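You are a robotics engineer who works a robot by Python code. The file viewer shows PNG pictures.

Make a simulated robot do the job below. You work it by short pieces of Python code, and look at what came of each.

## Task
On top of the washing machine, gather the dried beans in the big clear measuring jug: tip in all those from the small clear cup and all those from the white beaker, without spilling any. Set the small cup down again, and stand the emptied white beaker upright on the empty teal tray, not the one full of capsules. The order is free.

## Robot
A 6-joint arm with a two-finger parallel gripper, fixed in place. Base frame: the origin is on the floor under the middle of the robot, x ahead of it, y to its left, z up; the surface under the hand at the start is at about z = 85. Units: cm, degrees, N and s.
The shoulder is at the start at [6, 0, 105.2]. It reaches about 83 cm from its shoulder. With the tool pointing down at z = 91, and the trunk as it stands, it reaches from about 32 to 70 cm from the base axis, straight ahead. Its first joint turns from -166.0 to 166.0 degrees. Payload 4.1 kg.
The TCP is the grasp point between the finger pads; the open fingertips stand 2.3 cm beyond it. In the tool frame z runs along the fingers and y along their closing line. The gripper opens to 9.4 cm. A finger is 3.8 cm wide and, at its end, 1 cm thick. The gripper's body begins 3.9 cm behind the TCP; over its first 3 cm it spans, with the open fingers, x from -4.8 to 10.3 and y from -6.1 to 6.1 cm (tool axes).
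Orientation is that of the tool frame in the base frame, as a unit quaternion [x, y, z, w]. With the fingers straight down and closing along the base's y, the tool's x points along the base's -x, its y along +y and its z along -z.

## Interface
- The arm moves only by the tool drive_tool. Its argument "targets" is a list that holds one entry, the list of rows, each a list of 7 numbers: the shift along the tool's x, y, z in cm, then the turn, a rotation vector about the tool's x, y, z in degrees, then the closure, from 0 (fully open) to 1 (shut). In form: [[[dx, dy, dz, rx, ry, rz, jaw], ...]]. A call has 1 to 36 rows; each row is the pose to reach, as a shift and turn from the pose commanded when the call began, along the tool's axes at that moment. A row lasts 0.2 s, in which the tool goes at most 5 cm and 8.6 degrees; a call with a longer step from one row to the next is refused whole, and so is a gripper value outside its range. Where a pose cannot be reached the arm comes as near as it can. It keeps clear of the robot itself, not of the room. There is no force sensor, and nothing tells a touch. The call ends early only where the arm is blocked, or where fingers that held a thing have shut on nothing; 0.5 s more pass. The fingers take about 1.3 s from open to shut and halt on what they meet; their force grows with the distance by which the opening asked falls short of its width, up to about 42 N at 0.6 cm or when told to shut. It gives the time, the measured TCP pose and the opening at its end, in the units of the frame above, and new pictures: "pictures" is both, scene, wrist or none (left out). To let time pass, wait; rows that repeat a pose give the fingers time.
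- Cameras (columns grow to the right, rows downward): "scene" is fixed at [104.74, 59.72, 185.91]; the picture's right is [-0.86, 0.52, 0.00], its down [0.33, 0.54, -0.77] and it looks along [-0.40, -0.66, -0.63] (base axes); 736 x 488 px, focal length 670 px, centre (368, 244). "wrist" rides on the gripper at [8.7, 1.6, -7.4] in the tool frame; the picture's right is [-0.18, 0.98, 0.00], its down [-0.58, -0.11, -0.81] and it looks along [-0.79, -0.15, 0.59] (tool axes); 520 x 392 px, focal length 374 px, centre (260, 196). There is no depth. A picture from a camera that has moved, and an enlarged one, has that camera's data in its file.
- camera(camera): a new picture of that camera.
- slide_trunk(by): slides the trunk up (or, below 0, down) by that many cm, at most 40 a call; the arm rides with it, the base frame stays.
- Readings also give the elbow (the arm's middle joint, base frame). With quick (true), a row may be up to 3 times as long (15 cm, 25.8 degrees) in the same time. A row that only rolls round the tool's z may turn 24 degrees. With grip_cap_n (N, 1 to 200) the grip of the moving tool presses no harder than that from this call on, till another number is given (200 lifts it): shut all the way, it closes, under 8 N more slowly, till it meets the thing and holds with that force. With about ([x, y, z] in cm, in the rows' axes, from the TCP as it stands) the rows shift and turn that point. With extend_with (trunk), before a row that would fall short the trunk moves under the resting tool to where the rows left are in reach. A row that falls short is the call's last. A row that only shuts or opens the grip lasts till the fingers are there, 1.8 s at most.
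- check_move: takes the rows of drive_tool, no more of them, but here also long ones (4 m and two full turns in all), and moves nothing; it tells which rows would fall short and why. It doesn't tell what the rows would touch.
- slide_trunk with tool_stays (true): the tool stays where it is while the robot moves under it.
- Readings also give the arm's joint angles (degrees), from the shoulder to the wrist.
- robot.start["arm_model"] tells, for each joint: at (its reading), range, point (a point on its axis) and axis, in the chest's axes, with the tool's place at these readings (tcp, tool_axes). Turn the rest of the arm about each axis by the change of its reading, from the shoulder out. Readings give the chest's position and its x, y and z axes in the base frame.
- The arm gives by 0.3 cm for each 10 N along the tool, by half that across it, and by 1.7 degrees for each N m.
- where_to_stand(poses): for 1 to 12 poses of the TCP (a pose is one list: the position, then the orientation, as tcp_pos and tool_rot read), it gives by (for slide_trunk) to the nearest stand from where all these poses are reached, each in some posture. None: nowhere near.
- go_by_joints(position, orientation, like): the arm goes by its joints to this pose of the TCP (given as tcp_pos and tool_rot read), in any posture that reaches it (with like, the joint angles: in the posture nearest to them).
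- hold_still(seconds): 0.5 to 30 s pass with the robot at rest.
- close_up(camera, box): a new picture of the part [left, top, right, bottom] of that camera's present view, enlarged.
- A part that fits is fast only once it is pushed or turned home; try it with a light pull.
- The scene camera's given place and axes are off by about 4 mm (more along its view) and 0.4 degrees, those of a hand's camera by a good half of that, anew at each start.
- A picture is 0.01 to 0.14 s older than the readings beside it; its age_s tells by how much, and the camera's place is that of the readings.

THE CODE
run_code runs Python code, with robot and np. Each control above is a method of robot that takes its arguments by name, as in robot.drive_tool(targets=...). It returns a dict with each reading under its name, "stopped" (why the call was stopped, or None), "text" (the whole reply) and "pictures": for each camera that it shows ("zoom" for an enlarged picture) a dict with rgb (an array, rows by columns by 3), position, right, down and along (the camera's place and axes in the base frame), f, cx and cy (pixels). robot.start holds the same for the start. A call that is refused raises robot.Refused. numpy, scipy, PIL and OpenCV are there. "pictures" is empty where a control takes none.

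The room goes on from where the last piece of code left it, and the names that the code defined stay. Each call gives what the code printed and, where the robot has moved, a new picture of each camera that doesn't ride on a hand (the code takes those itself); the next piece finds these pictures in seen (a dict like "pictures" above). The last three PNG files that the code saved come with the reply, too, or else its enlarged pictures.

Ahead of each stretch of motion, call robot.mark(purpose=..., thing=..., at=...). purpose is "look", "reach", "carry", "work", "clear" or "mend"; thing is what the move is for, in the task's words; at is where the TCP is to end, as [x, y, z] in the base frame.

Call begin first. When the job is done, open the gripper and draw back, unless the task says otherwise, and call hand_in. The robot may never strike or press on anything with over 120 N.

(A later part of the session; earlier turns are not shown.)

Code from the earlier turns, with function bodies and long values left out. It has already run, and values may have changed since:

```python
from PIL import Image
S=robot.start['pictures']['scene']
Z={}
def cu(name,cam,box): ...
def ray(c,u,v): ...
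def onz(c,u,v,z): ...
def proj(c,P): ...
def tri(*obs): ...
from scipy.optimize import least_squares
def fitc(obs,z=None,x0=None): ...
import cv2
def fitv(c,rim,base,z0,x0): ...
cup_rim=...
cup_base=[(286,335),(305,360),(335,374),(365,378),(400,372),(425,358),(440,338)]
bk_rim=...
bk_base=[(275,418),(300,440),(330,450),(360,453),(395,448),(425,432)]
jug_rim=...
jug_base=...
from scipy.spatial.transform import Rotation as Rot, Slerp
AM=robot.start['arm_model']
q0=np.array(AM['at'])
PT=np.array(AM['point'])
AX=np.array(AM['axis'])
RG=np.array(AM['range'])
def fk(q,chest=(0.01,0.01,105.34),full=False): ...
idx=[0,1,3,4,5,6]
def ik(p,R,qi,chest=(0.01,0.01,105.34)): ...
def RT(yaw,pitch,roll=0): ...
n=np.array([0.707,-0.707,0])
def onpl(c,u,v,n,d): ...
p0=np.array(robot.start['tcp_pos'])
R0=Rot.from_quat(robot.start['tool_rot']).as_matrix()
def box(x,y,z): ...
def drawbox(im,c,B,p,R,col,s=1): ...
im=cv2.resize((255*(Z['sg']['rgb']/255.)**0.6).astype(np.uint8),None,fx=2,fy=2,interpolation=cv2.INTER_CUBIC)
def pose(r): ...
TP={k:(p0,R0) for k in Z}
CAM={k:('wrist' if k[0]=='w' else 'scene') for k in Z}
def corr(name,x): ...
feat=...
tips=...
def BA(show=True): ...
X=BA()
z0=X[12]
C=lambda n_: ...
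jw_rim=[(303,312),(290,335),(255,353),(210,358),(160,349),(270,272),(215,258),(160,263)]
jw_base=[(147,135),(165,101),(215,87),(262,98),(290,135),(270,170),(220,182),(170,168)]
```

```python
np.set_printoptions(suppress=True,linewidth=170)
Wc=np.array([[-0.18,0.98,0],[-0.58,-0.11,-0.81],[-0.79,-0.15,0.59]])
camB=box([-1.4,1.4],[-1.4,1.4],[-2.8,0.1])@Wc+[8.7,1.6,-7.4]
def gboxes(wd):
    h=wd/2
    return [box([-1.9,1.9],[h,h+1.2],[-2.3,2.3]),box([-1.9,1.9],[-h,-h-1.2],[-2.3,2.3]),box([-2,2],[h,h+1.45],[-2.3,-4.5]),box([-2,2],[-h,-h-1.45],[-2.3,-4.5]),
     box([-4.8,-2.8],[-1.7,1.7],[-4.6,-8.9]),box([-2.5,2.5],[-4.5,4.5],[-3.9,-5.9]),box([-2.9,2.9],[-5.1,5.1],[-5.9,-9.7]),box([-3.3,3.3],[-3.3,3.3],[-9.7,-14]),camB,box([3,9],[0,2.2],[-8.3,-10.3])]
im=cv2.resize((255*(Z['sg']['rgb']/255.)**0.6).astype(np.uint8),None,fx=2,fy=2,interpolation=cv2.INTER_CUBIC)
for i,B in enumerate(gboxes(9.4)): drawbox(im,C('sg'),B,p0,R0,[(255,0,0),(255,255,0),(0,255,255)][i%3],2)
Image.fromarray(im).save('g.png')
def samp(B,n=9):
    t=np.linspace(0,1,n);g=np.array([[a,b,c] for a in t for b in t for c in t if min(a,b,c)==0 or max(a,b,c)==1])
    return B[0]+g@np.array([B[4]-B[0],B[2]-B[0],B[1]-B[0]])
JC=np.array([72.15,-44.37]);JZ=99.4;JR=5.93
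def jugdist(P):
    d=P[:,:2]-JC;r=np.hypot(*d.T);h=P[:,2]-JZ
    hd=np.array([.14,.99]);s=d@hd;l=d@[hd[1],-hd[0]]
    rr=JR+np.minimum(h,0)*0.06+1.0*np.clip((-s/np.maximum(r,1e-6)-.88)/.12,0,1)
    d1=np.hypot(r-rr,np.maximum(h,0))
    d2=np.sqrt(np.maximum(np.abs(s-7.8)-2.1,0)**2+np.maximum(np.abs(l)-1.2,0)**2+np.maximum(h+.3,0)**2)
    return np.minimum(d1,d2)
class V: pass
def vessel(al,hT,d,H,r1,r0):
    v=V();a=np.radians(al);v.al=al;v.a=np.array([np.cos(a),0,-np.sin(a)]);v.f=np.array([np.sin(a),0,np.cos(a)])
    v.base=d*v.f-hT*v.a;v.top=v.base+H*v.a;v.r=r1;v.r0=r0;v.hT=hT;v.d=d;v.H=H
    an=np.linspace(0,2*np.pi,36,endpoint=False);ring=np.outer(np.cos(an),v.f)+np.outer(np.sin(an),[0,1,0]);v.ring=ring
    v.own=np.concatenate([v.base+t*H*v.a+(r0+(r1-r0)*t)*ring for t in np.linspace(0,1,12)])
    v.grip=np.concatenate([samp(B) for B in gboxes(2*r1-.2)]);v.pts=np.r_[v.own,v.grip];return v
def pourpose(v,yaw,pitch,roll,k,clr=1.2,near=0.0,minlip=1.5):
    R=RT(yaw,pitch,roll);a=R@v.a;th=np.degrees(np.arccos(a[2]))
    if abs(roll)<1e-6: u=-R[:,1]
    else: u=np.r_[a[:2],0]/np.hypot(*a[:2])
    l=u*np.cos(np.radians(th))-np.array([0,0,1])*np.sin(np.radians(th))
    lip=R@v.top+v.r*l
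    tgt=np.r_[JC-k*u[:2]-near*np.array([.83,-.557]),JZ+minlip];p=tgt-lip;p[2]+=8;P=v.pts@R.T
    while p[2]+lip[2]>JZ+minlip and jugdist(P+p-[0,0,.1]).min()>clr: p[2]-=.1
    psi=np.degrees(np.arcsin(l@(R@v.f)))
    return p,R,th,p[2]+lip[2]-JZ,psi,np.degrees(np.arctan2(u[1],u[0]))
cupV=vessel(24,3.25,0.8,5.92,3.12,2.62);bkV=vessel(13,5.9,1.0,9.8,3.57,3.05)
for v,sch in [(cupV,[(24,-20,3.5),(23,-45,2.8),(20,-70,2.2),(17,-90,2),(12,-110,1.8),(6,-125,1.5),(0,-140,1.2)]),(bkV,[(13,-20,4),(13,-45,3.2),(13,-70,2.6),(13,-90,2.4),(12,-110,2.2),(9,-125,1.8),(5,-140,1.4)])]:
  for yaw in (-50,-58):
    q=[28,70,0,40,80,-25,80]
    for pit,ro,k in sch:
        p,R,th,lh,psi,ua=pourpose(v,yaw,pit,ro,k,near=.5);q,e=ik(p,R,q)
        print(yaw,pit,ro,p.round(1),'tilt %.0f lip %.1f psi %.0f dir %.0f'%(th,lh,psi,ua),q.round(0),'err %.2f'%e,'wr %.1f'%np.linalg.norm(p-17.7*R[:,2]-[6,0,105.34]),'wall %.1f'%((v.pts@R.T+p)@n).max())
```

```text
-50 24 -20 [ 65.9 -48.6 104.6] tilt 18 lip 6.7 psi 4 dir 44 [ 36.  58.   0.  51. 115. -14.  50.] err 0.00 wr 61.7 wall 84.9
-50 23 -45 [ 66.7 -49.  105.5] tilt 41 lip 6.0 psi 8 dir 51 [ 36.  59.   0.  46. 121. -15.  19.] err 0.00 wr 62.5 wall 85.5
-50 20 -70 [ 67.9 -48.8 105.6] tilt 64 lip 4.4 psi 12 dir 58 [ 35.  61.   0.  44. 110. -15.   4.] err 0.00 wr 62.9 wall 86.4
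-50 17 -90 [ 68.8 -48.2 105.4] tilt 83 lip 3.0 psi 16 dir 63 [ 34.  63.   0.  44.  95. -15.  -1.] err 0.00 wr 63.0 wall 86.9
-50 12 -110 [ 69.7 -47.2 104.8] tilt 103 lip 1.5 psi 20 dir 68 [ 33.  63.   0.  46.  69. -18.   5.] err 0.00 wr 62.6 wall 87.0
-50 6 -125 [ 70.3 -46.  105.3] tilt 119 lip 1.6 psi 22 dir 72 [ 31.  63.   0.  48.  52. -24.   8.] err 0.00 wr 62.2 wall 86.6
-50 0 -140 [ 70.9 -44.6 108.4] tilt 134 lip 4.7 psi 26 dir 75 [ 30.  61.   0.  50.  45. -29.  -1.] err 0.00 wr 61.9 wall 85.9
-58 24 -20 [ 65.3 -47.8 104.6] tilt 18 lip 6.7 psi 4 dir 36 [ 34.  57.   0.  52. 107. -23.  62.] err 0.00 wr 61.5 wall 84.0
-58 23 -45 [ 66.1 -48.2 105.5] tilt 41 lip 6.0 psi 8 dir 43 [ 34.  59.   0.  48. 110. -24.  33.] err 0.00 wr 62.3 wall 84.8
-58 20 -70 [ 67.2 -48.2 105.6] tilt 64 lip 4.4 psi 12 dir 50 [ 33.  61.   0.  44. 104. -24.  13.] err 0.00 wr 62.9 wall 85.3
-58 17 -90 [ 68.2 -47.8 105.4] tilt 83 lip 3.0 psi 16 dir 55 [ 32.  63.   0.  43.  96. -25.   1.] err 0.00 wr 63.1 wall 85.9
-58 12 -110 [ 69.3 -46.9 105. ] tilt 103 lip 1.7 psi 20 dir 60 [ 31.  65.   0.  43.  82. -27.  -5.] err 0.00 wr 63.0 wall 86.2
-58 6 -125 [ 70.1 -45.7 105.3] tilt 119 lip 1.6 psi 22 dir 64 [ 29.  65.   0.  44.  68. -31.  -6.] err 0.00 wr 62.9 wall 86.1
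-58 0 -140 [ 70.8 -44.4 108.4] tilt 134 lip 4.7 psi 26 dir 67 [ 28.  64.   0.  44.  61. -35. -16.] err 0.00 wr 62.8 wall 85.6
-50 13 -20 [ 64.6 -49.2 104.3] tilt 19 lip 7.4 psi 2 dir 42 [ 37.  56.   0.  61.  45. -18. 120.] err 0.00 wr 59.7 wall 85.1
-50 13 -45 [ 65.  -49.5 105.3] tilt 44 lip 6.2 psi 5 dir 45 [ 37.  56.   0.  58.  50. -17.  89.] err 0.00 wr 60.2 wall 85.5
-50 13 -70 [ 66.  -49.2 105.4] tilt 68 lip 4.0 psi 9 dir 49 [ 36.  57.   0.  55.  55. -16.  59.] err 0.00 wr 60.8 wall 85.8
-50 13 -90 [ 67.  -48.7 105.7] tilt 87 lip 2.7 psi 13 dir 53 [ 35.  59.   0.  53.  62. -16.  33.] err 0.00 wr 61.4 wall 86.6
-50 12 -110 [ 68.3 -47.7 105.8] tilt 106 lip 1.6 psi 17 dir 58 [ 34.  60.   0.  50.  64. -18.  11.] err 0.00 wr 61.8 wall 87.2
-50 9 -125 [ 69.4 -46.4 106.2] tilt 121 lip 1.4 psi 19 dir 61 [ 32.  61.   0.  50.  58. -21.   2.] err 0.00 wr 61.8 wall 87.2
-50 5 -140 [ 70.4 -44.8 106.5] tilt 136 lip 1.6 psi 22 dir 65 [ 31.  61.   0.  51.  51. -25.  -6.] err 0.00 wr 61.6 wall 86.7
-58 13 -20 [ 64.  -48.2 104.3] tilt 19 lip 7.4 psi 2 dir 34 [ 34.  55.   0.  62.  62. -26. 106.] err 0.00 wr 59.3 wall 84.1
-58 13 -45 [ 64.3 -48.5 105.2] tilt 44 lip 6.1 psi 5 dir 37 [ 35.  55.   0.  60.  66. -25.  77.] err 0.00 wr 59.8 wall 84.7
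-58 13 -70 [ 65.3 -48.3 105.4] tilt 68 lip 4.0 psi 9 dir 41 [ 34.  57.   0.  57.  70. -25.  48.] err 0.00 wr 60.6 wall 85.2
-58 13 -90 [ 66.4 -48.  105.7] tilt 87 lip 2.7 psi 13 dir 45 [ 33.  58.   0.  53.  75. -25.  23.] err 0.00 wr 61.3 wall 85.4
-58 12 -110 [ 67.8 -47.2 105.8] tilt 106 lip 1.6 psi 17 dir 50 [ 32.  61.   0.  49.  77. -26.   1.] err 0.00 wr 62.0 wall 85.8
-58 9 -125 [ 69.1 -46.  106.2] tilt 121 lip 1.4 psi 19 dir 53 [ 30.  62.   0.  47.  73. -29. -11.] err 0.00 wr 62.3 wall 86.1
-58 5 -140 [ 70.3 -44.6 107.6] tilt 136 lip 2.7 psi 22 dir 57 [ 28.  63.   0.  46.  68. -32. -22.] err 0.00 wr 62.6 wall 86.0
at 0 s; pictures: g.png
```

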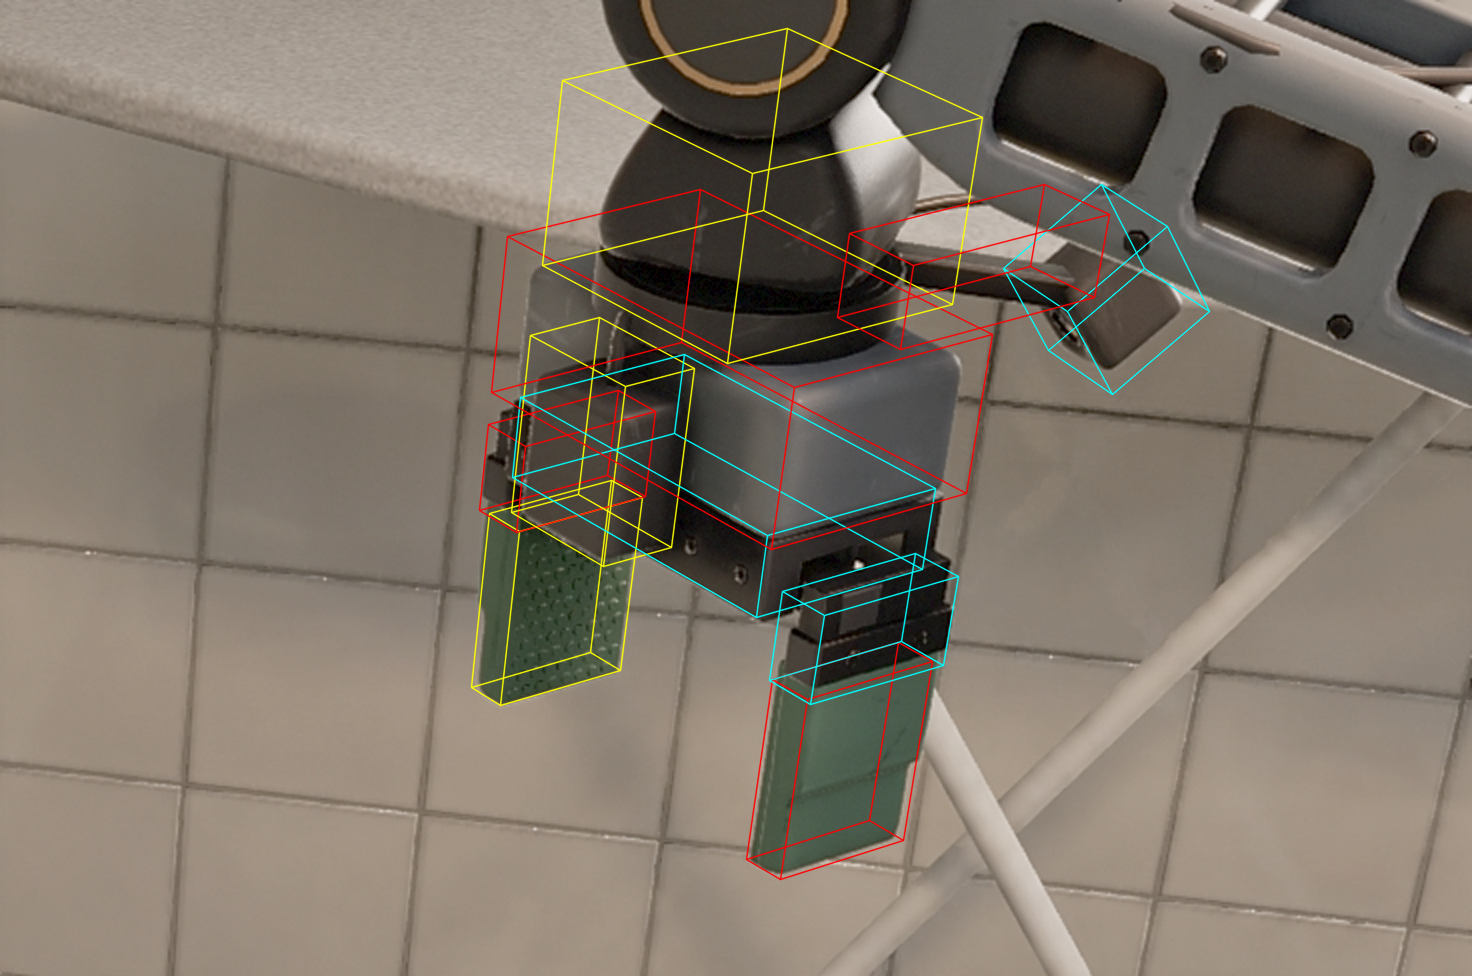

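```python
cupC=np.array([53.16,-8.98]);bkC=np.array([64.41,1.03]);trayC=np.array([39.15,-28.9]);TZ=85.05
def hv(yaw): return np.array([np.cos(np.radians(yaw)),np.sin(np.radians(yaw)),0])
def stand(v,c,yaw,z=None):
    R=RT(yaw,v.al);return np.r_[c,TZ if z is None else z]-R@v.base,R
for yaw in (-35,-40,-45):
    p,R=stand(cupV,cupC,yaw);print('cup',yaw,[np.round(a,1) for a in ik(p,R,[0,35,0,128,45,-48,165])],[np.round(a,1) for a in ik(p-6*hv(yaw)+[0,0,9.5],R,[0,35,0,128,45,-48,165])])
for yaw in (-20,-30,-40):
    p,R=stand(bkV,bkC,yaw);print('bk',yaw,[np.round(a,1) for a in ik(p,R,[0,35,0,128,45,-48,165])])
for yaw in (-70,-75,-80,-90):
    p,R=stand(bkV,trayC,yaw);print('tray',yaw,[np.round(a,1) for a in ik(p,R,[0,35,0,128,45,-48,165])])
pg,Rg=stand(cupV,cupC,-42);pp=pg-6*hv(-42)+[0,0,9.5]
qp,e=ik(pp,Rg,[0,35,0,128,45,-48,165]);print(pp,qp,e)
for t in np.linspace(0,1,11):
    p,R=fk(q0+(qp-q0)*t);P=cupV.grip@R.T+p;print(round(t,1),p.round(1),R[:,2].round(2),'low %.1f wall %.1f'%(P[:,2].min(),(P@n).max()))
print(robot.where_to_stand(poses=[list(pp)+list(Rot.from_matrix(Rg).as_quat()),list(pg)+list(Rot.from_matrix(Rg).as_quat())])['text'])
cu('stray','scene',[365,240,465,325])
```

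```text
cup -35 [array([ -1.3,  38.4,   0. , 128.7,  40.7, -55.9, 170.9]), np.float64(0.0)] [array([ -8.4,  15.6,   0. , 140.9,  54.6, -50.4, 159.1]), np.float64(0.0)]
cup -40 [array([ -3.2,  39.1,   0. , 126.8,  48.8, -56.2, 168.4]), np.float64(0.0)] [array([-11.1,  17.3,   0. , 138. ,  63.7, -52.4, 155.8]), np.float64(0.0)]
cup -45 [array([ -4.9,  39.8,   0. , 124.6,  56.7, -56.7, 165.8]), np.float64(0.0)] [array([-13.2,  19.1,   0. , 134.7,  71.9, -54.7, 152.7]), np.float64(0.0)]
bk -20 [array([-10. ,  46.2,   0. , 110.1,  35.5, -57. , 166.1]), np.float64(0.0)]
bk -30 [array([-13.4,  48. ,   0. , 105.7,  51.3, -59. , 159.2]), np.float64(0.0)]
bk -40 [array([-16. ,  50.5,   0. ,  99.8,  65.9, -62.3, 152.4]), np.float64(0.0)]
tray -70 [array([ 23.2,  36.4,   0. , 135.2,  49.4, -70.9, 172. ]), np.float64(1.0)]
tray -75 [array([ 21.6,  37.7,   0. , 133.4,  55.7, -71.7, 172. ]), np.float64(0.3)]
tray -80 [array([ 20.1,  38.7,   0. , 131. ,  62.4, -72. , 170.7]), np.float64(0.0)]
tray -90 [array([ 17.8,  40.6,   0. , 125.3,  75.8, -73.1, 165.9]), np.float64(0.0)]
[48.10661519 -4.42991188 97.8       ] [-11.97295436  18.00018244   0.         136.72626068  67.08214641 -53.32409791 154.49695234] 9.44865813957472e-14
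0.0 [ 23.2 -28.  129.8] [ 0. -0. -1.] low 127.5 wall 41.9
0.1 [ 31.1 -28.2 125.6] [ 0.18 -0.03 -0.98] low 123.0 wall 46.2
0.2 [ 38.7 -26.6 121.8] [ 0.35 -0.03 -0.94] low 118.4 wall 49.8
0.3 [ 45.3 -23.7 118.3] [ 0.5  -0.02 -0.87] low 114.1 wall 51.6
0.4 [ 50.5 -20.1 115. ] [ 0.62 -0.02 -0.79] low 110.4 wall 53.9
0.5 [ 54.1 -16.3 111.7] [ 0.7  -0.05 -0.71] low 107.1 wall 54.6
0.6 [ 56.1 -12.7 108.4] [ 0.75 -0.11 -0.65] low 103.4 wall 53.7
0.7 [ 56.3  -9.6 105. ] [ 0.77 -0.21 -0.6 ] low 100.1 wall 51.3
0.8 [ 54.9  -7.2 101.9] [ 0.76 -0.33 -0.56] low 97.5 wall 48.6
0.9 [52.1 -5.5 99.3] [ 0.73 -0.47 -0.5 ] low 95.7 wall 44.8
1.0 [48.1 -4.4 97.8] [ 0.68 -0.61 -0.41] low 95.1 wall 40.2
by: 0.0
at 0 s; pictures: scene, stray.png
```

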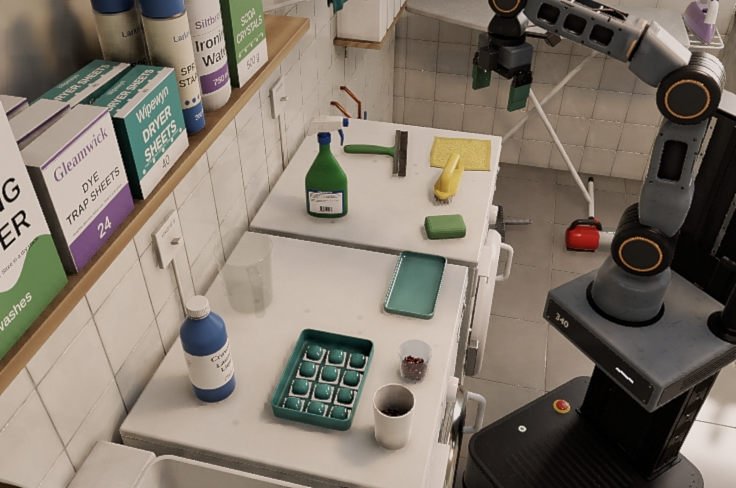

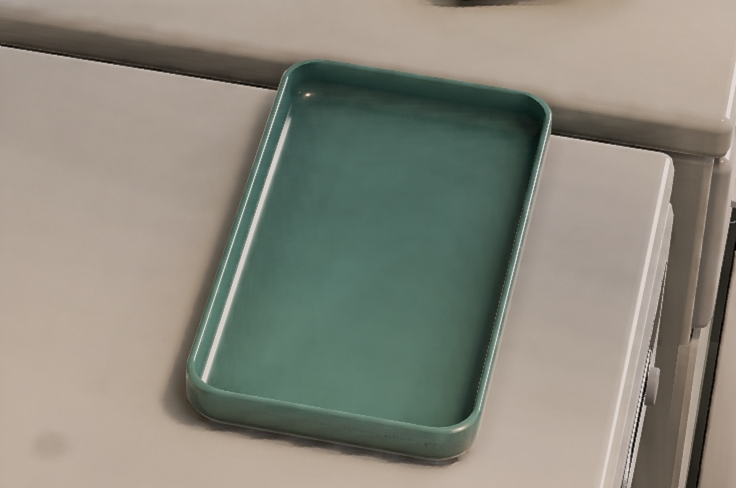

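```python
robot.mark(purpose='reach',thing='small clear cup',at=pg.round(1).tolist())
r=robot.go_by_joints(position=pp.tolist(),orientation=Rot.from_matrix(Rg).as_quat().tolist(),like=qp.tolist())
print(r['text'])
def snap(name,cam,box=None,s=1):
    rr=robot.camera(camera=cam) if box is None else robot.close_up(camera=cam,box=box)
    z=rr['pictures'][cam if box is None else 'zoom'];Z[name]=z;CAM[name]=cam;TP[name]=pose(r)
    im=Image.fromarray(z['rgb']);im.resize((im.width*s,im.height*s),Image.BICUBIC).save(name+'.png');return z
snap('w1','wrist',s=3);
```

```text
t: 4.6
tcp_pos: [48.04, -4.31, 97.82]
tool_rot: [0.783, -0.3, 0.508, 0.197]
gripper_width: 9.4
joint angles: [-12.0, 17.8, 0.0, 136.7, 67.3, -53.4, 154.1]
elbow: [18.67, 2.87, 133.89]
trunk travel left (down, up): [-48.2, 10.8]
chest position: [-0.0, 0.01, 105.34]
chest axes: [[1.0, 0.0, 0.0001], [0.0, 1.0, 0.0], [-0.0001, 0.0, 1.0]]
at 5 s; pictures: scene, w1.png
```

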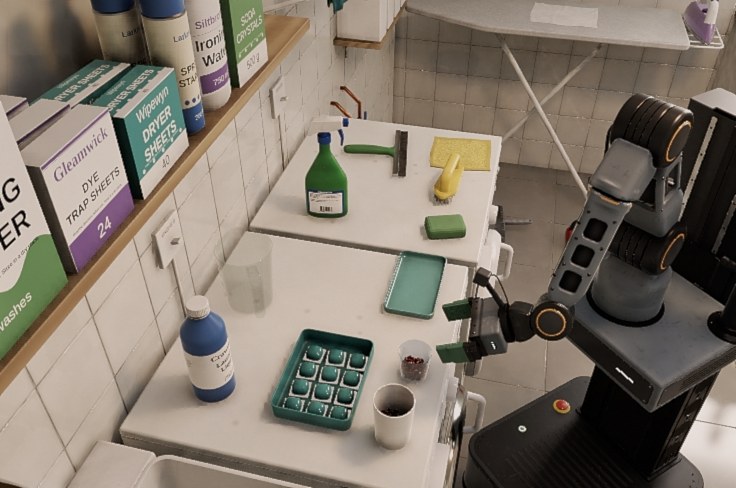

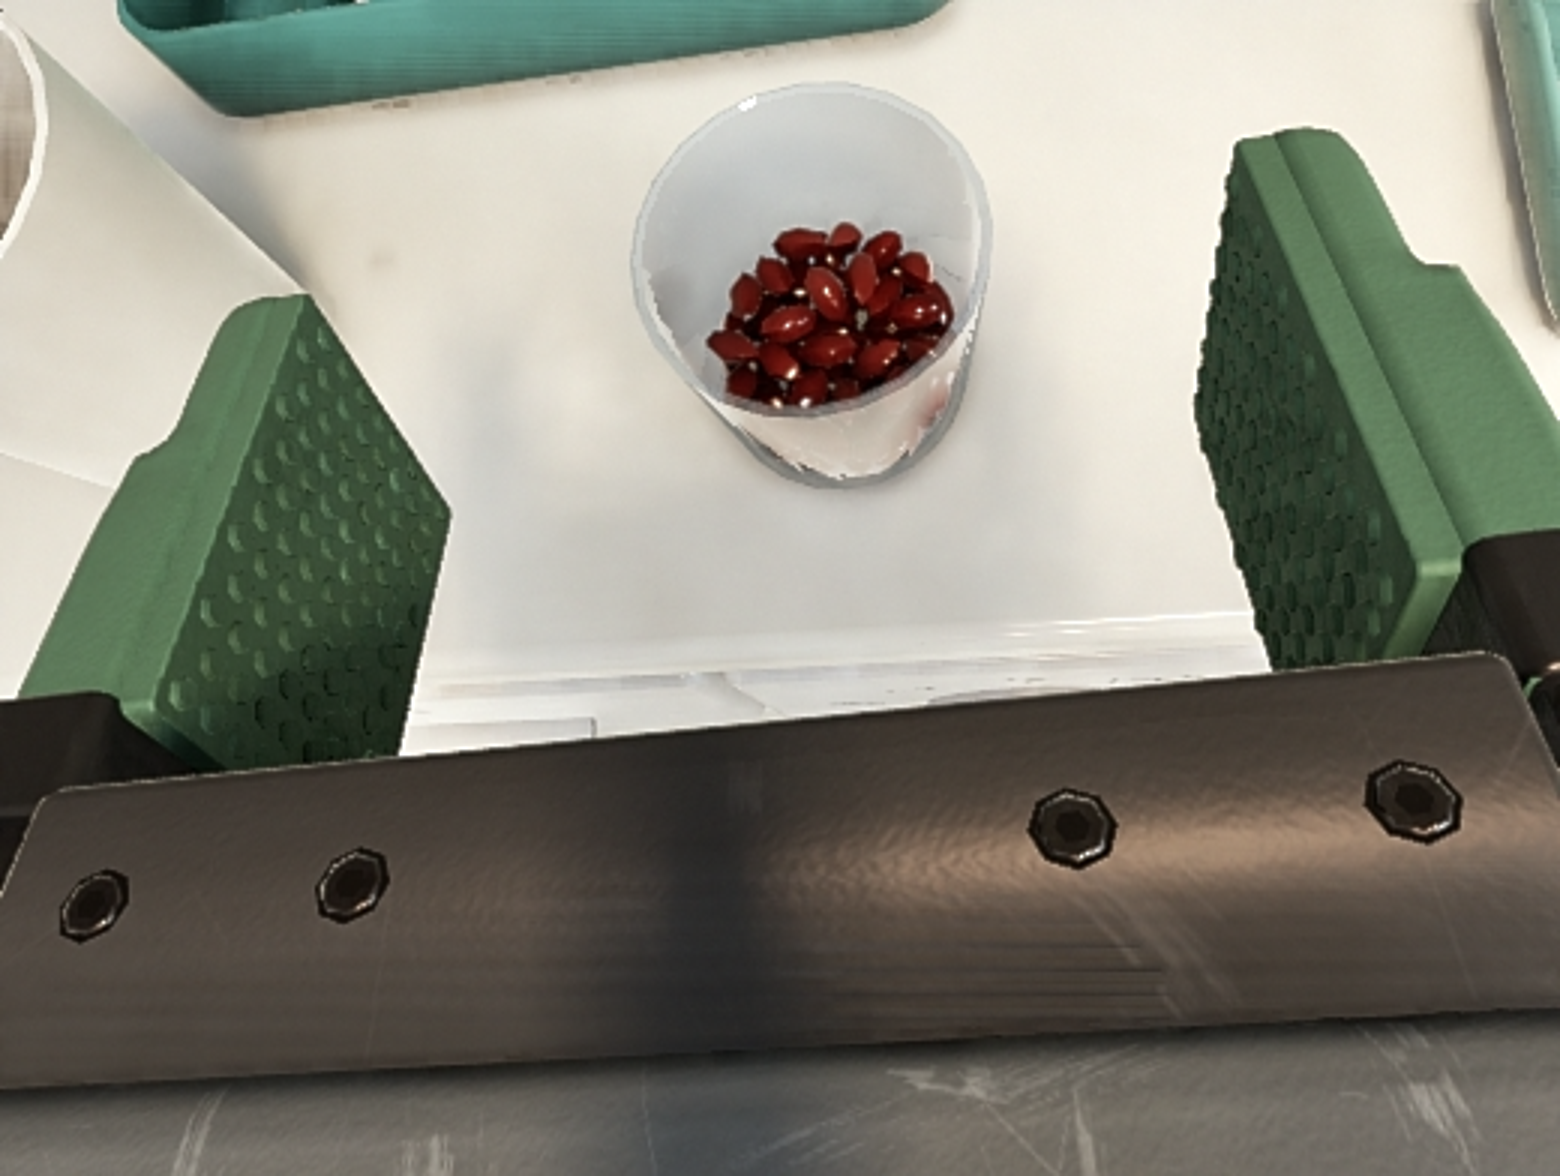

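```python
cw_rim=np.array([(631,262),(660,168),(735,103),(820,82),(905,98),(965,150),(994,230),(975,315),(900,390),(800,418),(720,402),(660,350)])/3
cw_base=np.array([(770,468),(805,485),(845,489),(890,479),(930,452),(958,412)])/3
print(fitv(C('w1'),cw_rim,cw_base,TZ,[53,-9,3,2.5,6]))
print(fitc([(C('w1'),cw_rim),(C('sc'),cup_rim)],x0=[53,-9,3,91]),fitc([(C('w1'),cw_base),(C('sc'),cup_base)],x0=[53,-9,2.6,85]))
snap('sg1','scene',[425,270,535,385])
im=cv2.resize((255*(Z['sg1']['rgb']/255.)**0.7).astype(np.uint8),None,fx=2,fy=2,interpolation=cv2.INTER_CUBIC)
G=gboxes(9.4)
for i in (0,1,4,8): drawbox(im,C('sg1'),G[i],*pose(r),(255,0,0),2)
Image.fromarray(im).save('g.png')
```

```text
(array([53.25, -8.8 ,  3.18,  2.71,  5.7 ]), np.float64(0.03))
(array([53.13, -8.8 ,  3.12, 91.06]), np.float64(0.14)) (array([53.26, -8.87,  2.82, 85.51]), np.float64(0.16))
at 5 s; pictures: sg1.png, g.png
```

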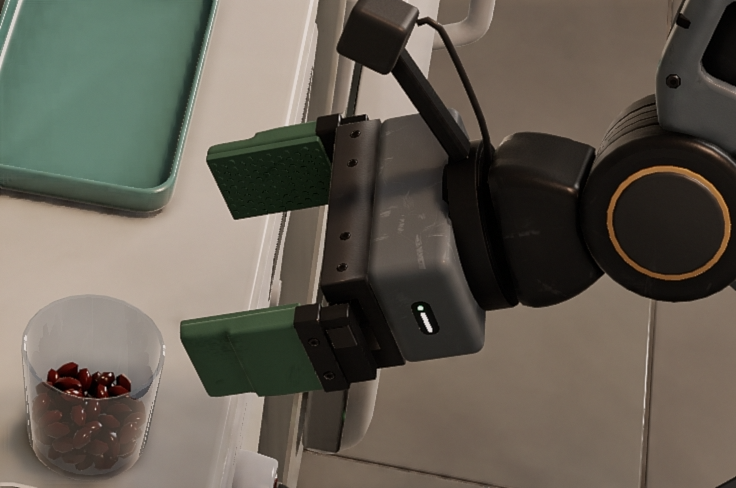

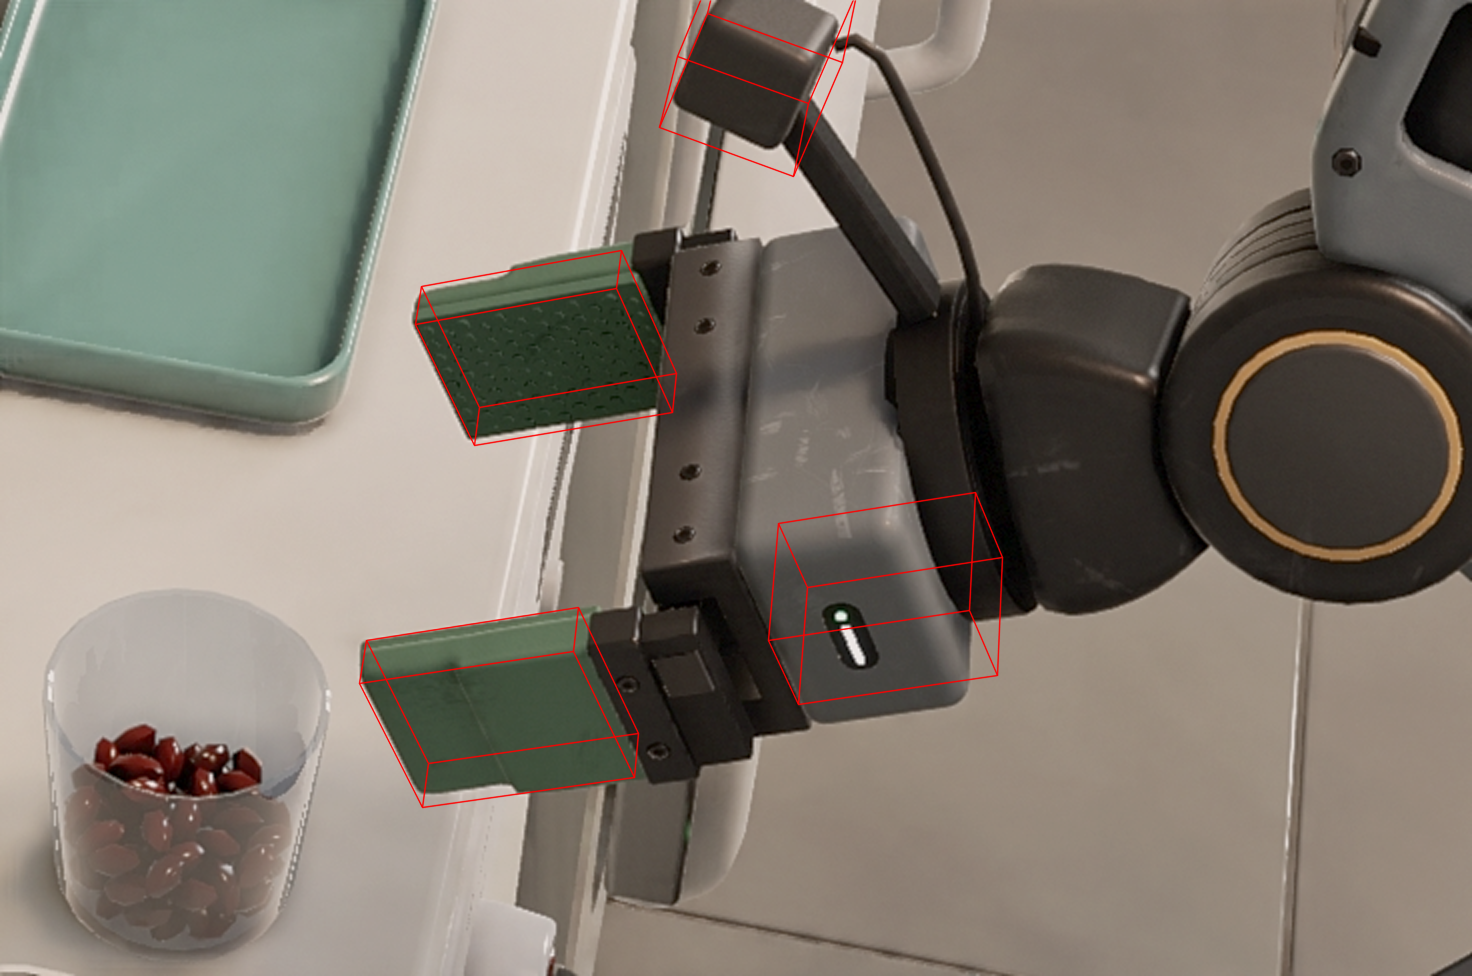

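```python
from scipy.interpolate import PchipInterpolator, CubicSpline
from math import comb
cmd=[pp.copy(),Rg.copy()]
def rows_of(poses,jaw,base=None):
    p,R=base or cmd;j=np.broadcast_to(jaw,len(poses))
    return [[*(R.T@(a-p)).tolist(),*Rot.from_matrix(R.T@b).as_rotvec(degrees=True).tolist(),float(g)] for (a,b),g in zip(poses,j)]
def steps(poses,base=None):
    L=[tuple(base or cmd)]+list(poses)
    return max(np.linalg.norm(b[0]-a[0]) for a,b in zip(L,L[1:])).round(2),round(max(np.degrees(Rot.from_matrix(a[1].T@b[1]).magnitude()) for a,b in zip(L,L[1:])),2)
def drive(poses,jaw,**kw):
    global r
    r=robot.drive_tool(targets=[rows_of(poses,jaw)],**kw)
    cmd[:]=[poses[-1][0].copy(),poses[-1][1].copy()]
    p,R=pose(r);print('stopped',r['stopped'],'t',r['t'],'tcp',p,'err',(p-cmd[0]).round(2),Rot.from_matrix(R@cmd[1].T).as_rotvec(degrees=True).round(2),'w',r['gripper_width'],r['joint angles'],r['chest position'])
    if r['stopped']: print(r['text']);raise RuntimeError('stopped')
    return r
def ease(N): t=np.arange(1,N+1)/N;return t*t*(3-2*t)
def bez(P,s):
    P=np.array(P,float);m=len(P)-1
    return np.array([sum(comb(m,i)*t**i*(1-t)**(m-i)*P[i] for i in range(m+1)) for t in s])
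def P6(A): return [(a[:3],RT(*a[3:])) for a in A]
cupC=np.array([53.2,-8.85]);TZ=85.1
pg,Rg=stand(cupV,cupC,-42)
path=[(p,Rg) for p in bez([pp,pg-3.5*hv(-42)+[0,0,2],pg],ease(8))]
print(steps(path))
drive(path,0)
snap('w2','wrist',s=2);snap('sg2','scene',[380,310,500,420]);
```

```text
(np.float64(2.19), np.float64(0.0))
stopped None t 6.5 tcp [52.49 -8.29 88.26] err [-0.12  0.02 -0.09] [-0.33  0.07  0.14] w 9.4 [-4.1, 39.1, 0.0, 126.0, 52.4, -56.4, 166.8] [0.01, 0.01, 105.34]
at 7 s; pictures: scene, w2.png, sg2.png
```

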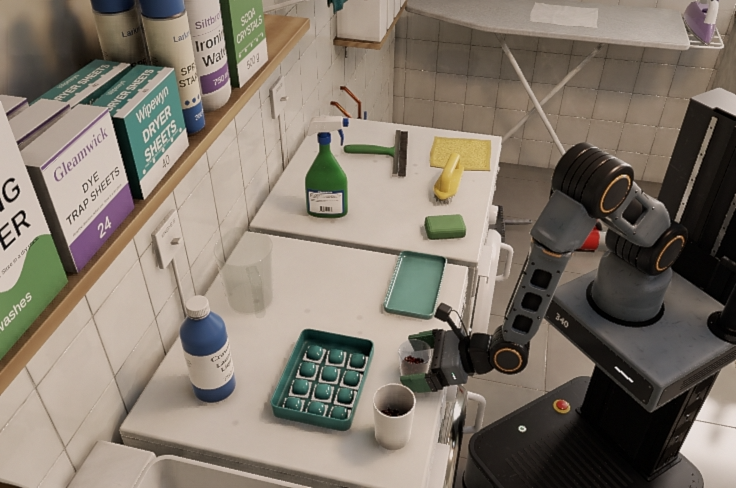

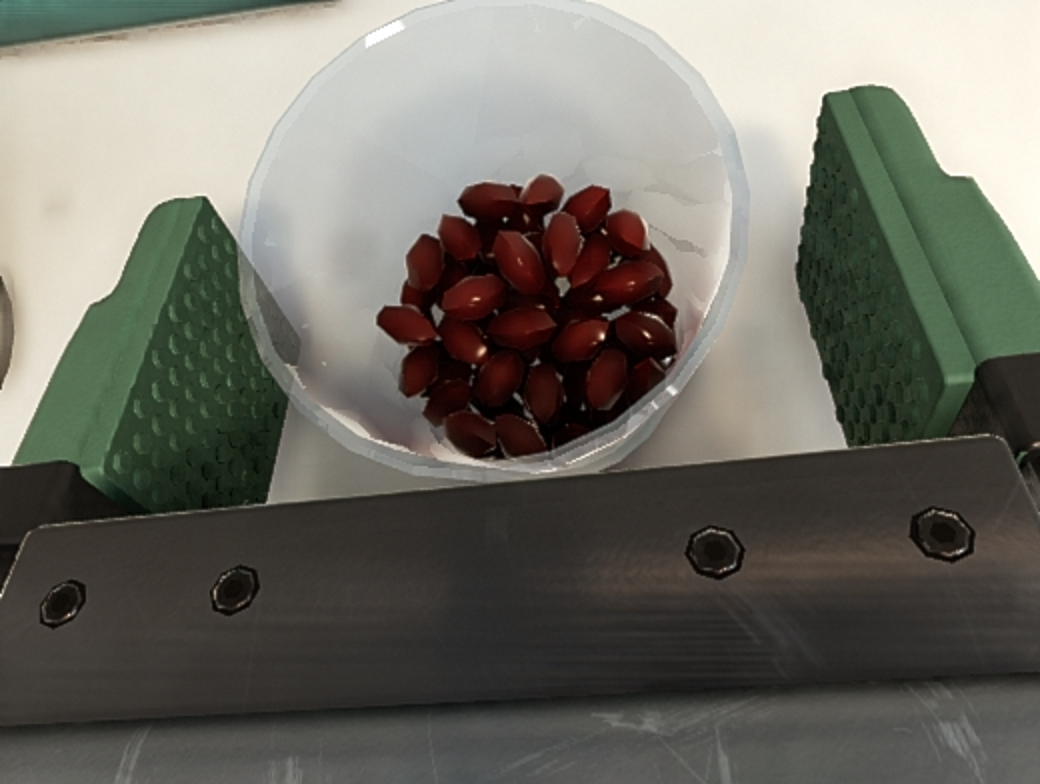

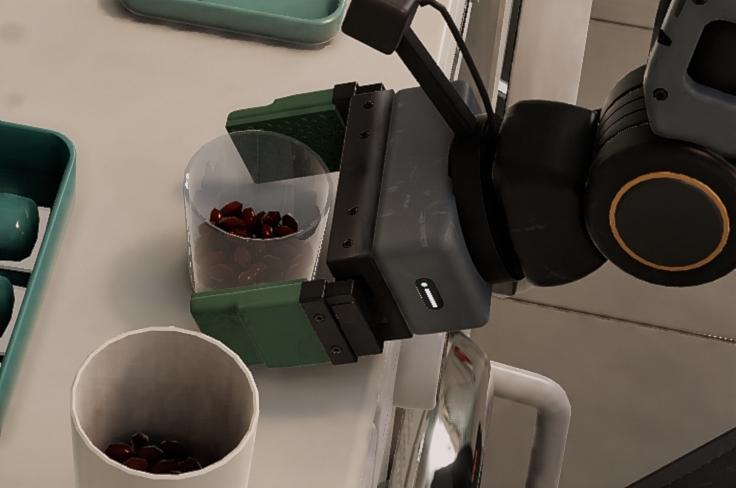

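```python
drive([tuple(cmd)],1,grip_cap_n=14)
snap('w3','wrist',s=2);snap('sg3','scene',[380,310,500,420]);
```

```text
stopped None t 9.5 tcp [52.49 -8.24 88.22] err [-0.12  0.07 -0.13] [-0.18  0.02  0.1 ] w 5.95 [-4.2, 39.2, 0.0, 126.0, 52.3, -56.4, 167.0] [0.01, 0.01, 105.34]
at 10 s; pictures: scene, w3.png, sg3.png
```

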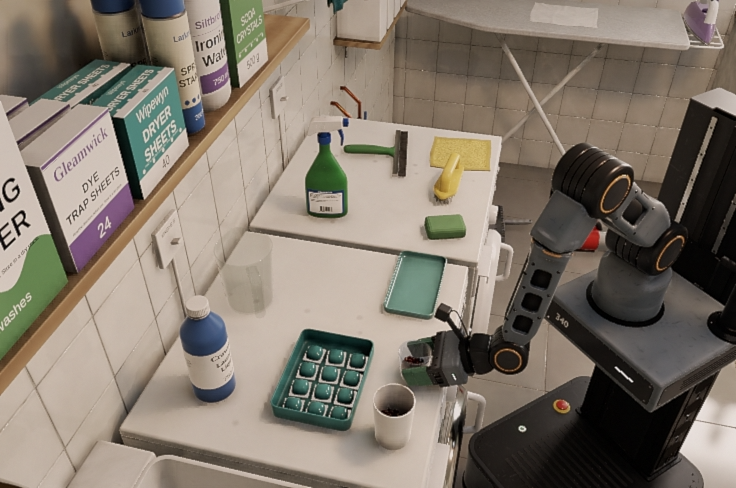

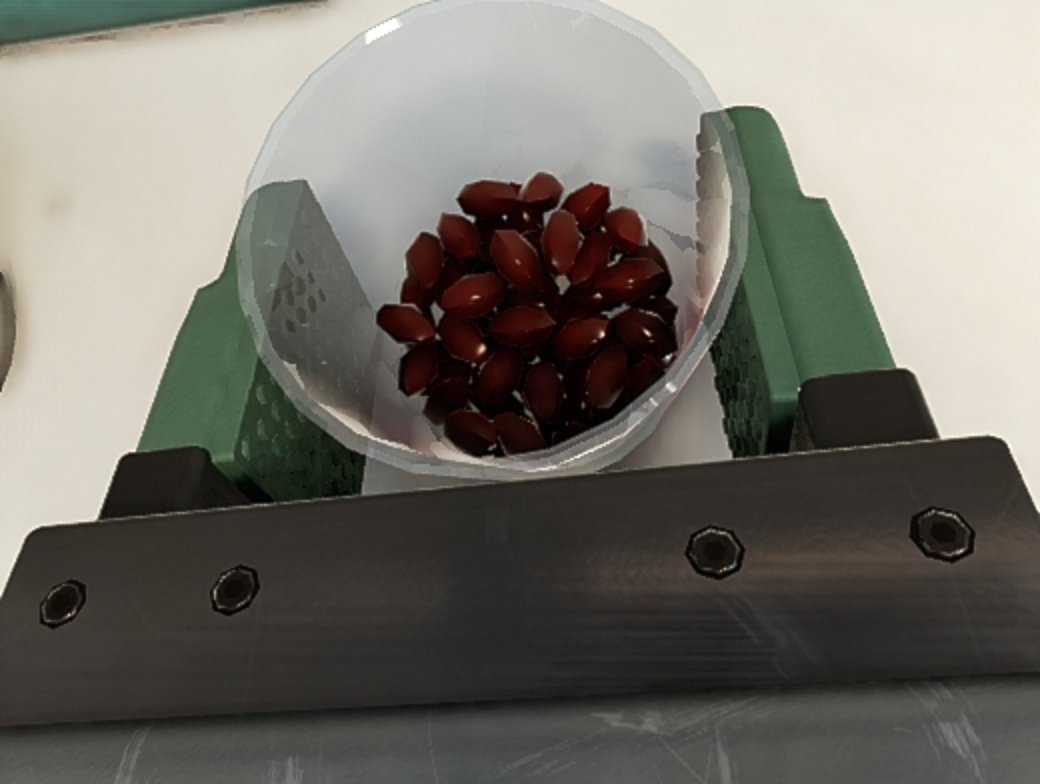

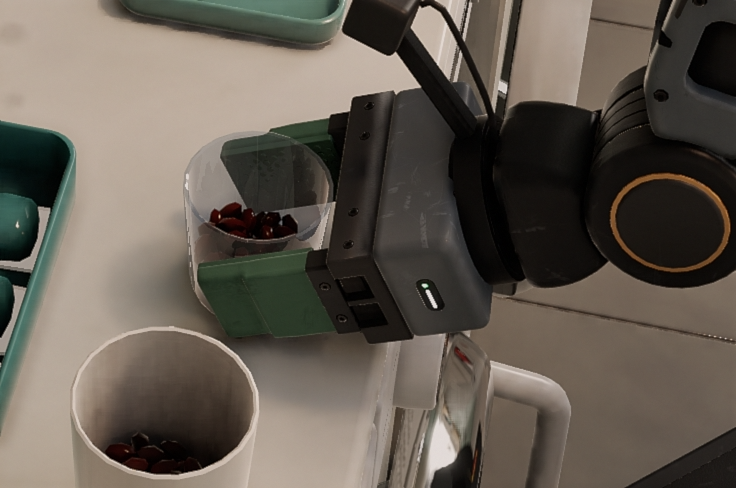

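```python
def audit(poses,v,q=None,every=1):
    q=np.array(r['joint angles']) if q is None else q
    for i,(p,R) in enumerate(poses):
        q2,e=ik(p,R,q,np.array(r['chest position']));P=v.pts@R.T+p
        if i%every==0 or i==len(poses)-1: print(i,p.round(1),'tilt %.0f'%np.degrees(np.arccos(np.clip((R@v.a)[2],-1,1))),q2[idx].round(0),'dq %.0f e %.2f jug %.1f low %.1f'%(np.abs(q2-q).max(),e,jugdist(P).min(),P[:,2].min()))
        q=q2
    return q
def pour_curve(v,yaw,sch,clr=1.3):
    K=[]
    for pit,ro,k in sch:
        p,*_=pourpose(v,yaw,pit,ro,k,clr=clr,near=0,minlip=1.8);K.append([*p,yaw,pit,ro])
    K=np.array(K);return K,PchipInterpolator(-K[:,5],K)
Kc,Fc=pour_curve(cupV,-56,[(24,-15,3.0),(23,-45,2.5),(20,-70,2.1),(17,-90,1.9),(12,-110,1.7),(6,-125,1.5),(0,-140,1.2)])
Kc[0,2]=105.6;Kc[4,2]=105.4;Kc[5,2]=106.2;Fc=PchipInterpolator(-Kc[:,5],Kc);print(Kc.round(1))
g6=np.r_[pg,-42,24,0]
carry=P6(bez([g6,g6+[0,0,12,0,0,0],[56,-18,106,-50,24,0],[61,-38,106.5,-56,24,0],Kc[0]],ease(17)))
print(steps(carry));q=audit(carry,cupV)
print(robot.check_move(targets=[rows_of(carry,1)])['text'])
rolls=np.r_[18,24,31,38,45,51,56,60,np.arange(63,103,3)]
pour1=P6(Fc(rolls));pour2=P6(Fc(np.r_[np.arange(104.5,140,2.5),140]))
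q=audit(pour1+pour2,cupV,q,2)
```

```text
[[  66.3  -47.8  105.6  -56.    24.   -15. ]
 [  66.8  -48.5  105.4  -56.    23.   -45. ]
 [  67.9  -48.5  105.8  -56.    20.   -70. ]
 [  68.8  -48.1  105.4  -56.    17.   -90. ]
 [  69.8  -47.2  105.4  -56.    12.  -110. ]
 [  70.6  -46.1  106.2  -56.     6.  -125. ]
 [  71.2  -44.7  108.6  -56.     0.  -140. ]]
(np.float64(4.97), np.float64(2.29))
0 [52.6 -8.3 88.8] tilt 0 [ -4.  38. 126.  53. -56. 167.] dq 1 e 0.00 jug 28.8 low 85.6
1 [52.6 -8.4 90.1] tilt 0 [ -4.  36. 127.  54. -55. 165.] dq 2 e 0.00 jug 28.7 low 86.9
2 [52.7 -8.7 92.1] tilt 0 [ -4.  33. 127.  55. -53. 162.] dq 3 e 0.00 jug 28.4 low 88.8
3 [53.  -9.5 94.3] tilt 0 [ -2.  29. 127.  57. -51. 158.] dq 4 e 0.00 jug 27.7 low 91.1
4 [ 53.4 -10.8  96.8] tilt 0 [ -1.  25. 126.  59. -48. 154.] dq 5 e 0.00 jug 26.3 low 93.5
5 [ 54.1 -13.   99.1] tilt 0 [  2.  23. 124.  61. -45. 149.] dq 5 e 0.00 jug 24.4 low 95.8
6 [ 55.  -16.  101.2] tilt 0 [  6.  22. 121.  62. -42. 144.] dq 5 e 0.00 jug 21.7 low 97.9
7 [ 56.2 -19.7 102.9] tilt 1 [ 11.  22. 116.  64. -38. 139.] dq 5 e 0.00 jug 18.4 low 99.6
8 [ 57.5 -24.1 104.2] tilt 1 [ 16.  24. 110.  66. -35. 133.] dq 6 e 0.00 jug 14.8 low 100.9
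9 [ 59.  -28.7 105.1] tilt 2 [ 20.  28. 102.  68. -31. 127.] dq 8 e 0.00 jug 11.4 low 101.7
10 [ 60.5 -33.4 105.6] tilt 4 [ 24.  33.  93.  72. -28. 118.] dq 9 e 0.00 jug 7.3 low 102.2
11 [ 62.  -37.7 105.9] tilt 5 [ 28.  38.  84.  79. -25. 108.] dq 10 e 0.00 jug 4.3 low 102.4
12 [ 63.4 -41.3 105.9] tilt 7 [ 30.  44.  74.  87. -23.  96.] dq 12 e 0.00 jug 3.0 low 102.3
13 [ 64.6 -44.2 105.8] tilt 10 [ 32.  49.  64.  96. -22.  83.] dq 13 e 0.00 jug 2.8 low 102.2
14 [ 65.5 -46.2 105.7] tilt 12 [ 33.  54.  56. 105. -22.  71.] dq 12 e 0.00 jug 2.7 low 102.0
15 [ 66.1 -47.4 105.6] tilt 13 [ 34.  57.  51. 111. -22.  62.] dq 9 e 0.00 jug 2.6 low 101.9
16 [ 66.3 -47.8 105.6] tilt 14 [ 34.  58.  48. 114. -22.  59.] dq 3 e 0.00 jug 2.6 low 101.8
every row is in reach
0 [ 66.3 -47.9 105.6] tilt 16 [ 34.  58.  48. 114. -22.  56.] dq 3 e 0.00 jug 2.4 low 101.7
2 [ 66.5 -48.3 105.4] tilt 28 [ 34.  59.  46. 115. -22.  41.] dq 7 e 0.00 jug 1.9 low 101.0
4 [ 66.8 -48.5 105.4] tilt 41 [ 34.  61.  44. 115. -22.  28.] dq 7 e 0.00 jug 1.4 low 100.5
6 [ 67.2 -48.5 105.6] tilt 51 [ 34.  61.  43. 113. -22.  18.] dq 4 e 0.00 jug 1.1 low 100.5
8 [ 67.5 -48.5 105.7] tilt 58 [ 34.  62.  42. 111. -22.  13.] dq 2 e 0.00 jug 1.2 low 100.6
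10 [ 67.8 -48.5 105.8] tilt 63 [ 34.  63.  41. 110. -22.   8.] dq 2 e 0.00 jug 1.4 low 100.7
12 [ 68.1 -48.5 105.7] tilt 69 [ 33.  63.  40. 108. -22.   4.] dq 2 e 0.00 jug 1.4 low 100.7
14 [ 68.4 -48.4 105.6] tilt 75 [ 33.  64.  40. 105. -22.   1.] dq 2 e 0.00 jug 1.3 low 100.6
16 [ 68.7 -48.2 105.4] tilt 80 [ 33.  64.  40. 101. -23.  -2.] dq 2 e 0.00 jug 1.3 low 100.6
18 [ 69.  -48.  105.4] tilt 86 [ 32.  65.  40.  98. -23.  -5.] dq 2 e 0.00 jug 1.4 low 100.6
20 [ 69.3 -47.8 105.4] tilt 92 [ 32.  65.  40.  94. -23.  -6.] dq 2 e 0.00 jug 1.5 low 100.5
22 [ 69.6 -47.5 105.4] tilt 97 [ 32.  65.  40.  89. -24.  -7.] dq 2 e 0.00 jug 1.6 low 100.4
24 [ 69.8 -47.2 105.4] tilt 102 [ 31.  66.  40.  84. -24.  -8.] dq 2 e 0.00 jug 1.7 low 100.4
26 [ 70.1 -46.9 105.5] tilt 107 [ 31.  66.  41.  79. -25.  -8.] dq 3 e 0.00 jug 1.5 low 100.5
28 [ 70.3 -46.5 105.8] tilt 113 [ 30.  66.  41.  74. -26.  -7.] dq 3 e 0.00 jug 1.6 low 100.8
30 [ 70.5 -46.1 106.2] tilt 118 [ 30.  66.  42.  69. -28.  -8.] dq 2 e 0.00 jug 1.7 low 100.9
32 [ 70.8 -45.7 106.7] tilt 123 [ 30.  66.  42.  65. -29.  -9.] dq 2 e 0.00 jug 1.6 low 100.3
34 [ 71.  -45.3 107.5] tilt 129 [ 29.  65.  43.  62. -31. -12.] dq 1 e 0.00 jug 1.4 low 100.0
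36 [ 71.2 -44.8 108.5] tilt 134 [ 29.  65.  43.  60. -32. -15.] dq 2 e 0.00 jug 1.3 low 100.0
37 [ 71.2 -44.7 108.6] tilt 134 [ 29.  65.  43.  60. -32. -15.] dq 0 e 0.00 jug 1.3 low 100.0
at 10 s; pictures: scene
```

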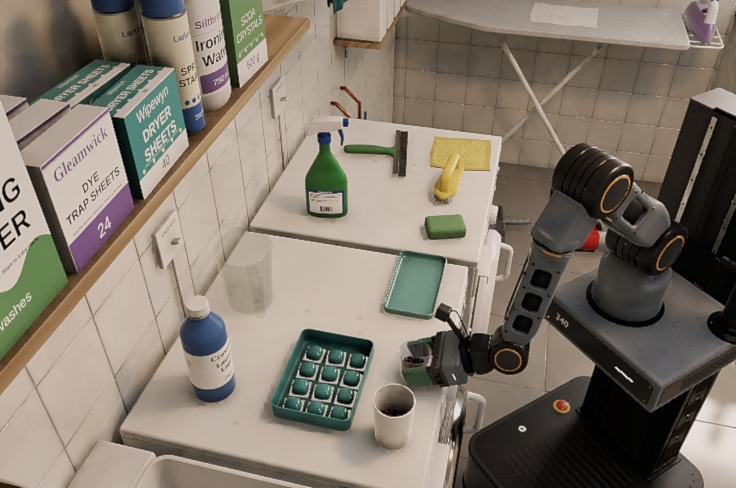

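```python
Kc[0,2]=105.8;Kc[1,2]=105.7;Fc=PchipInterpolator(-Kc[:,5],Kc)
carry=P6(bez([g6,g6+[0,0,12,0,0,0],[56,-18,106,-50,24,0],[61,-38,106.5,-56,24,0],Kc[0]],ease(19)))
robot.mark(purpose='carry',thing='small clear cup',at=Kc[0,:3].round(1).tolist())
drive(carry,1)
snap('w4','wrist',s=2);snap('sg4','scene',[205,170,345,320])
def circ(c,rad,z): an=np.linspace(0,2*np.pi,40);return np.c_[c[0]+rad*np.cos(an),c[1]+rad*np.sin(an),np.full(40,z)]
def overlay(name,sets,s=2):
    im=cv2.resize(Z[name]['rgb'],None,fx=s,fy=s,interpolation=cv2.INTER_CUBIC)
    for P in sets:
        for u,v in proj(C(name),P)*s:
            if abs(u)<5e3 and abs(v)<5e3: cv2.circle(im,(int(round(u)),int(round(v))),2,(0,0,255),-1)
    Image.fromarray(im).save(name+'.png')
def heldrim(v): p,R=pose(r);return (v.top+v.r*v.ring)@R.T+p
for nm in ('w4','sg4'): overlay(nm,[circ(JC,JR,JZ),circ(JC,5.05,TZ),heldrim(cupV)])
```

```text
stopped None t 13.6 tcp [ 66.33 -47.78 105.85] err [ 0.01 -0.01  0.05] [ 0.09 -0.14  0.04] w 5.95 [33.9, 57.6, 0.0, 48.6, 114.5, -22.0, 58.3] [0.02, 0.0, 105.34]
at 14 s; pictures: scene, w4.png, sg4.png
```

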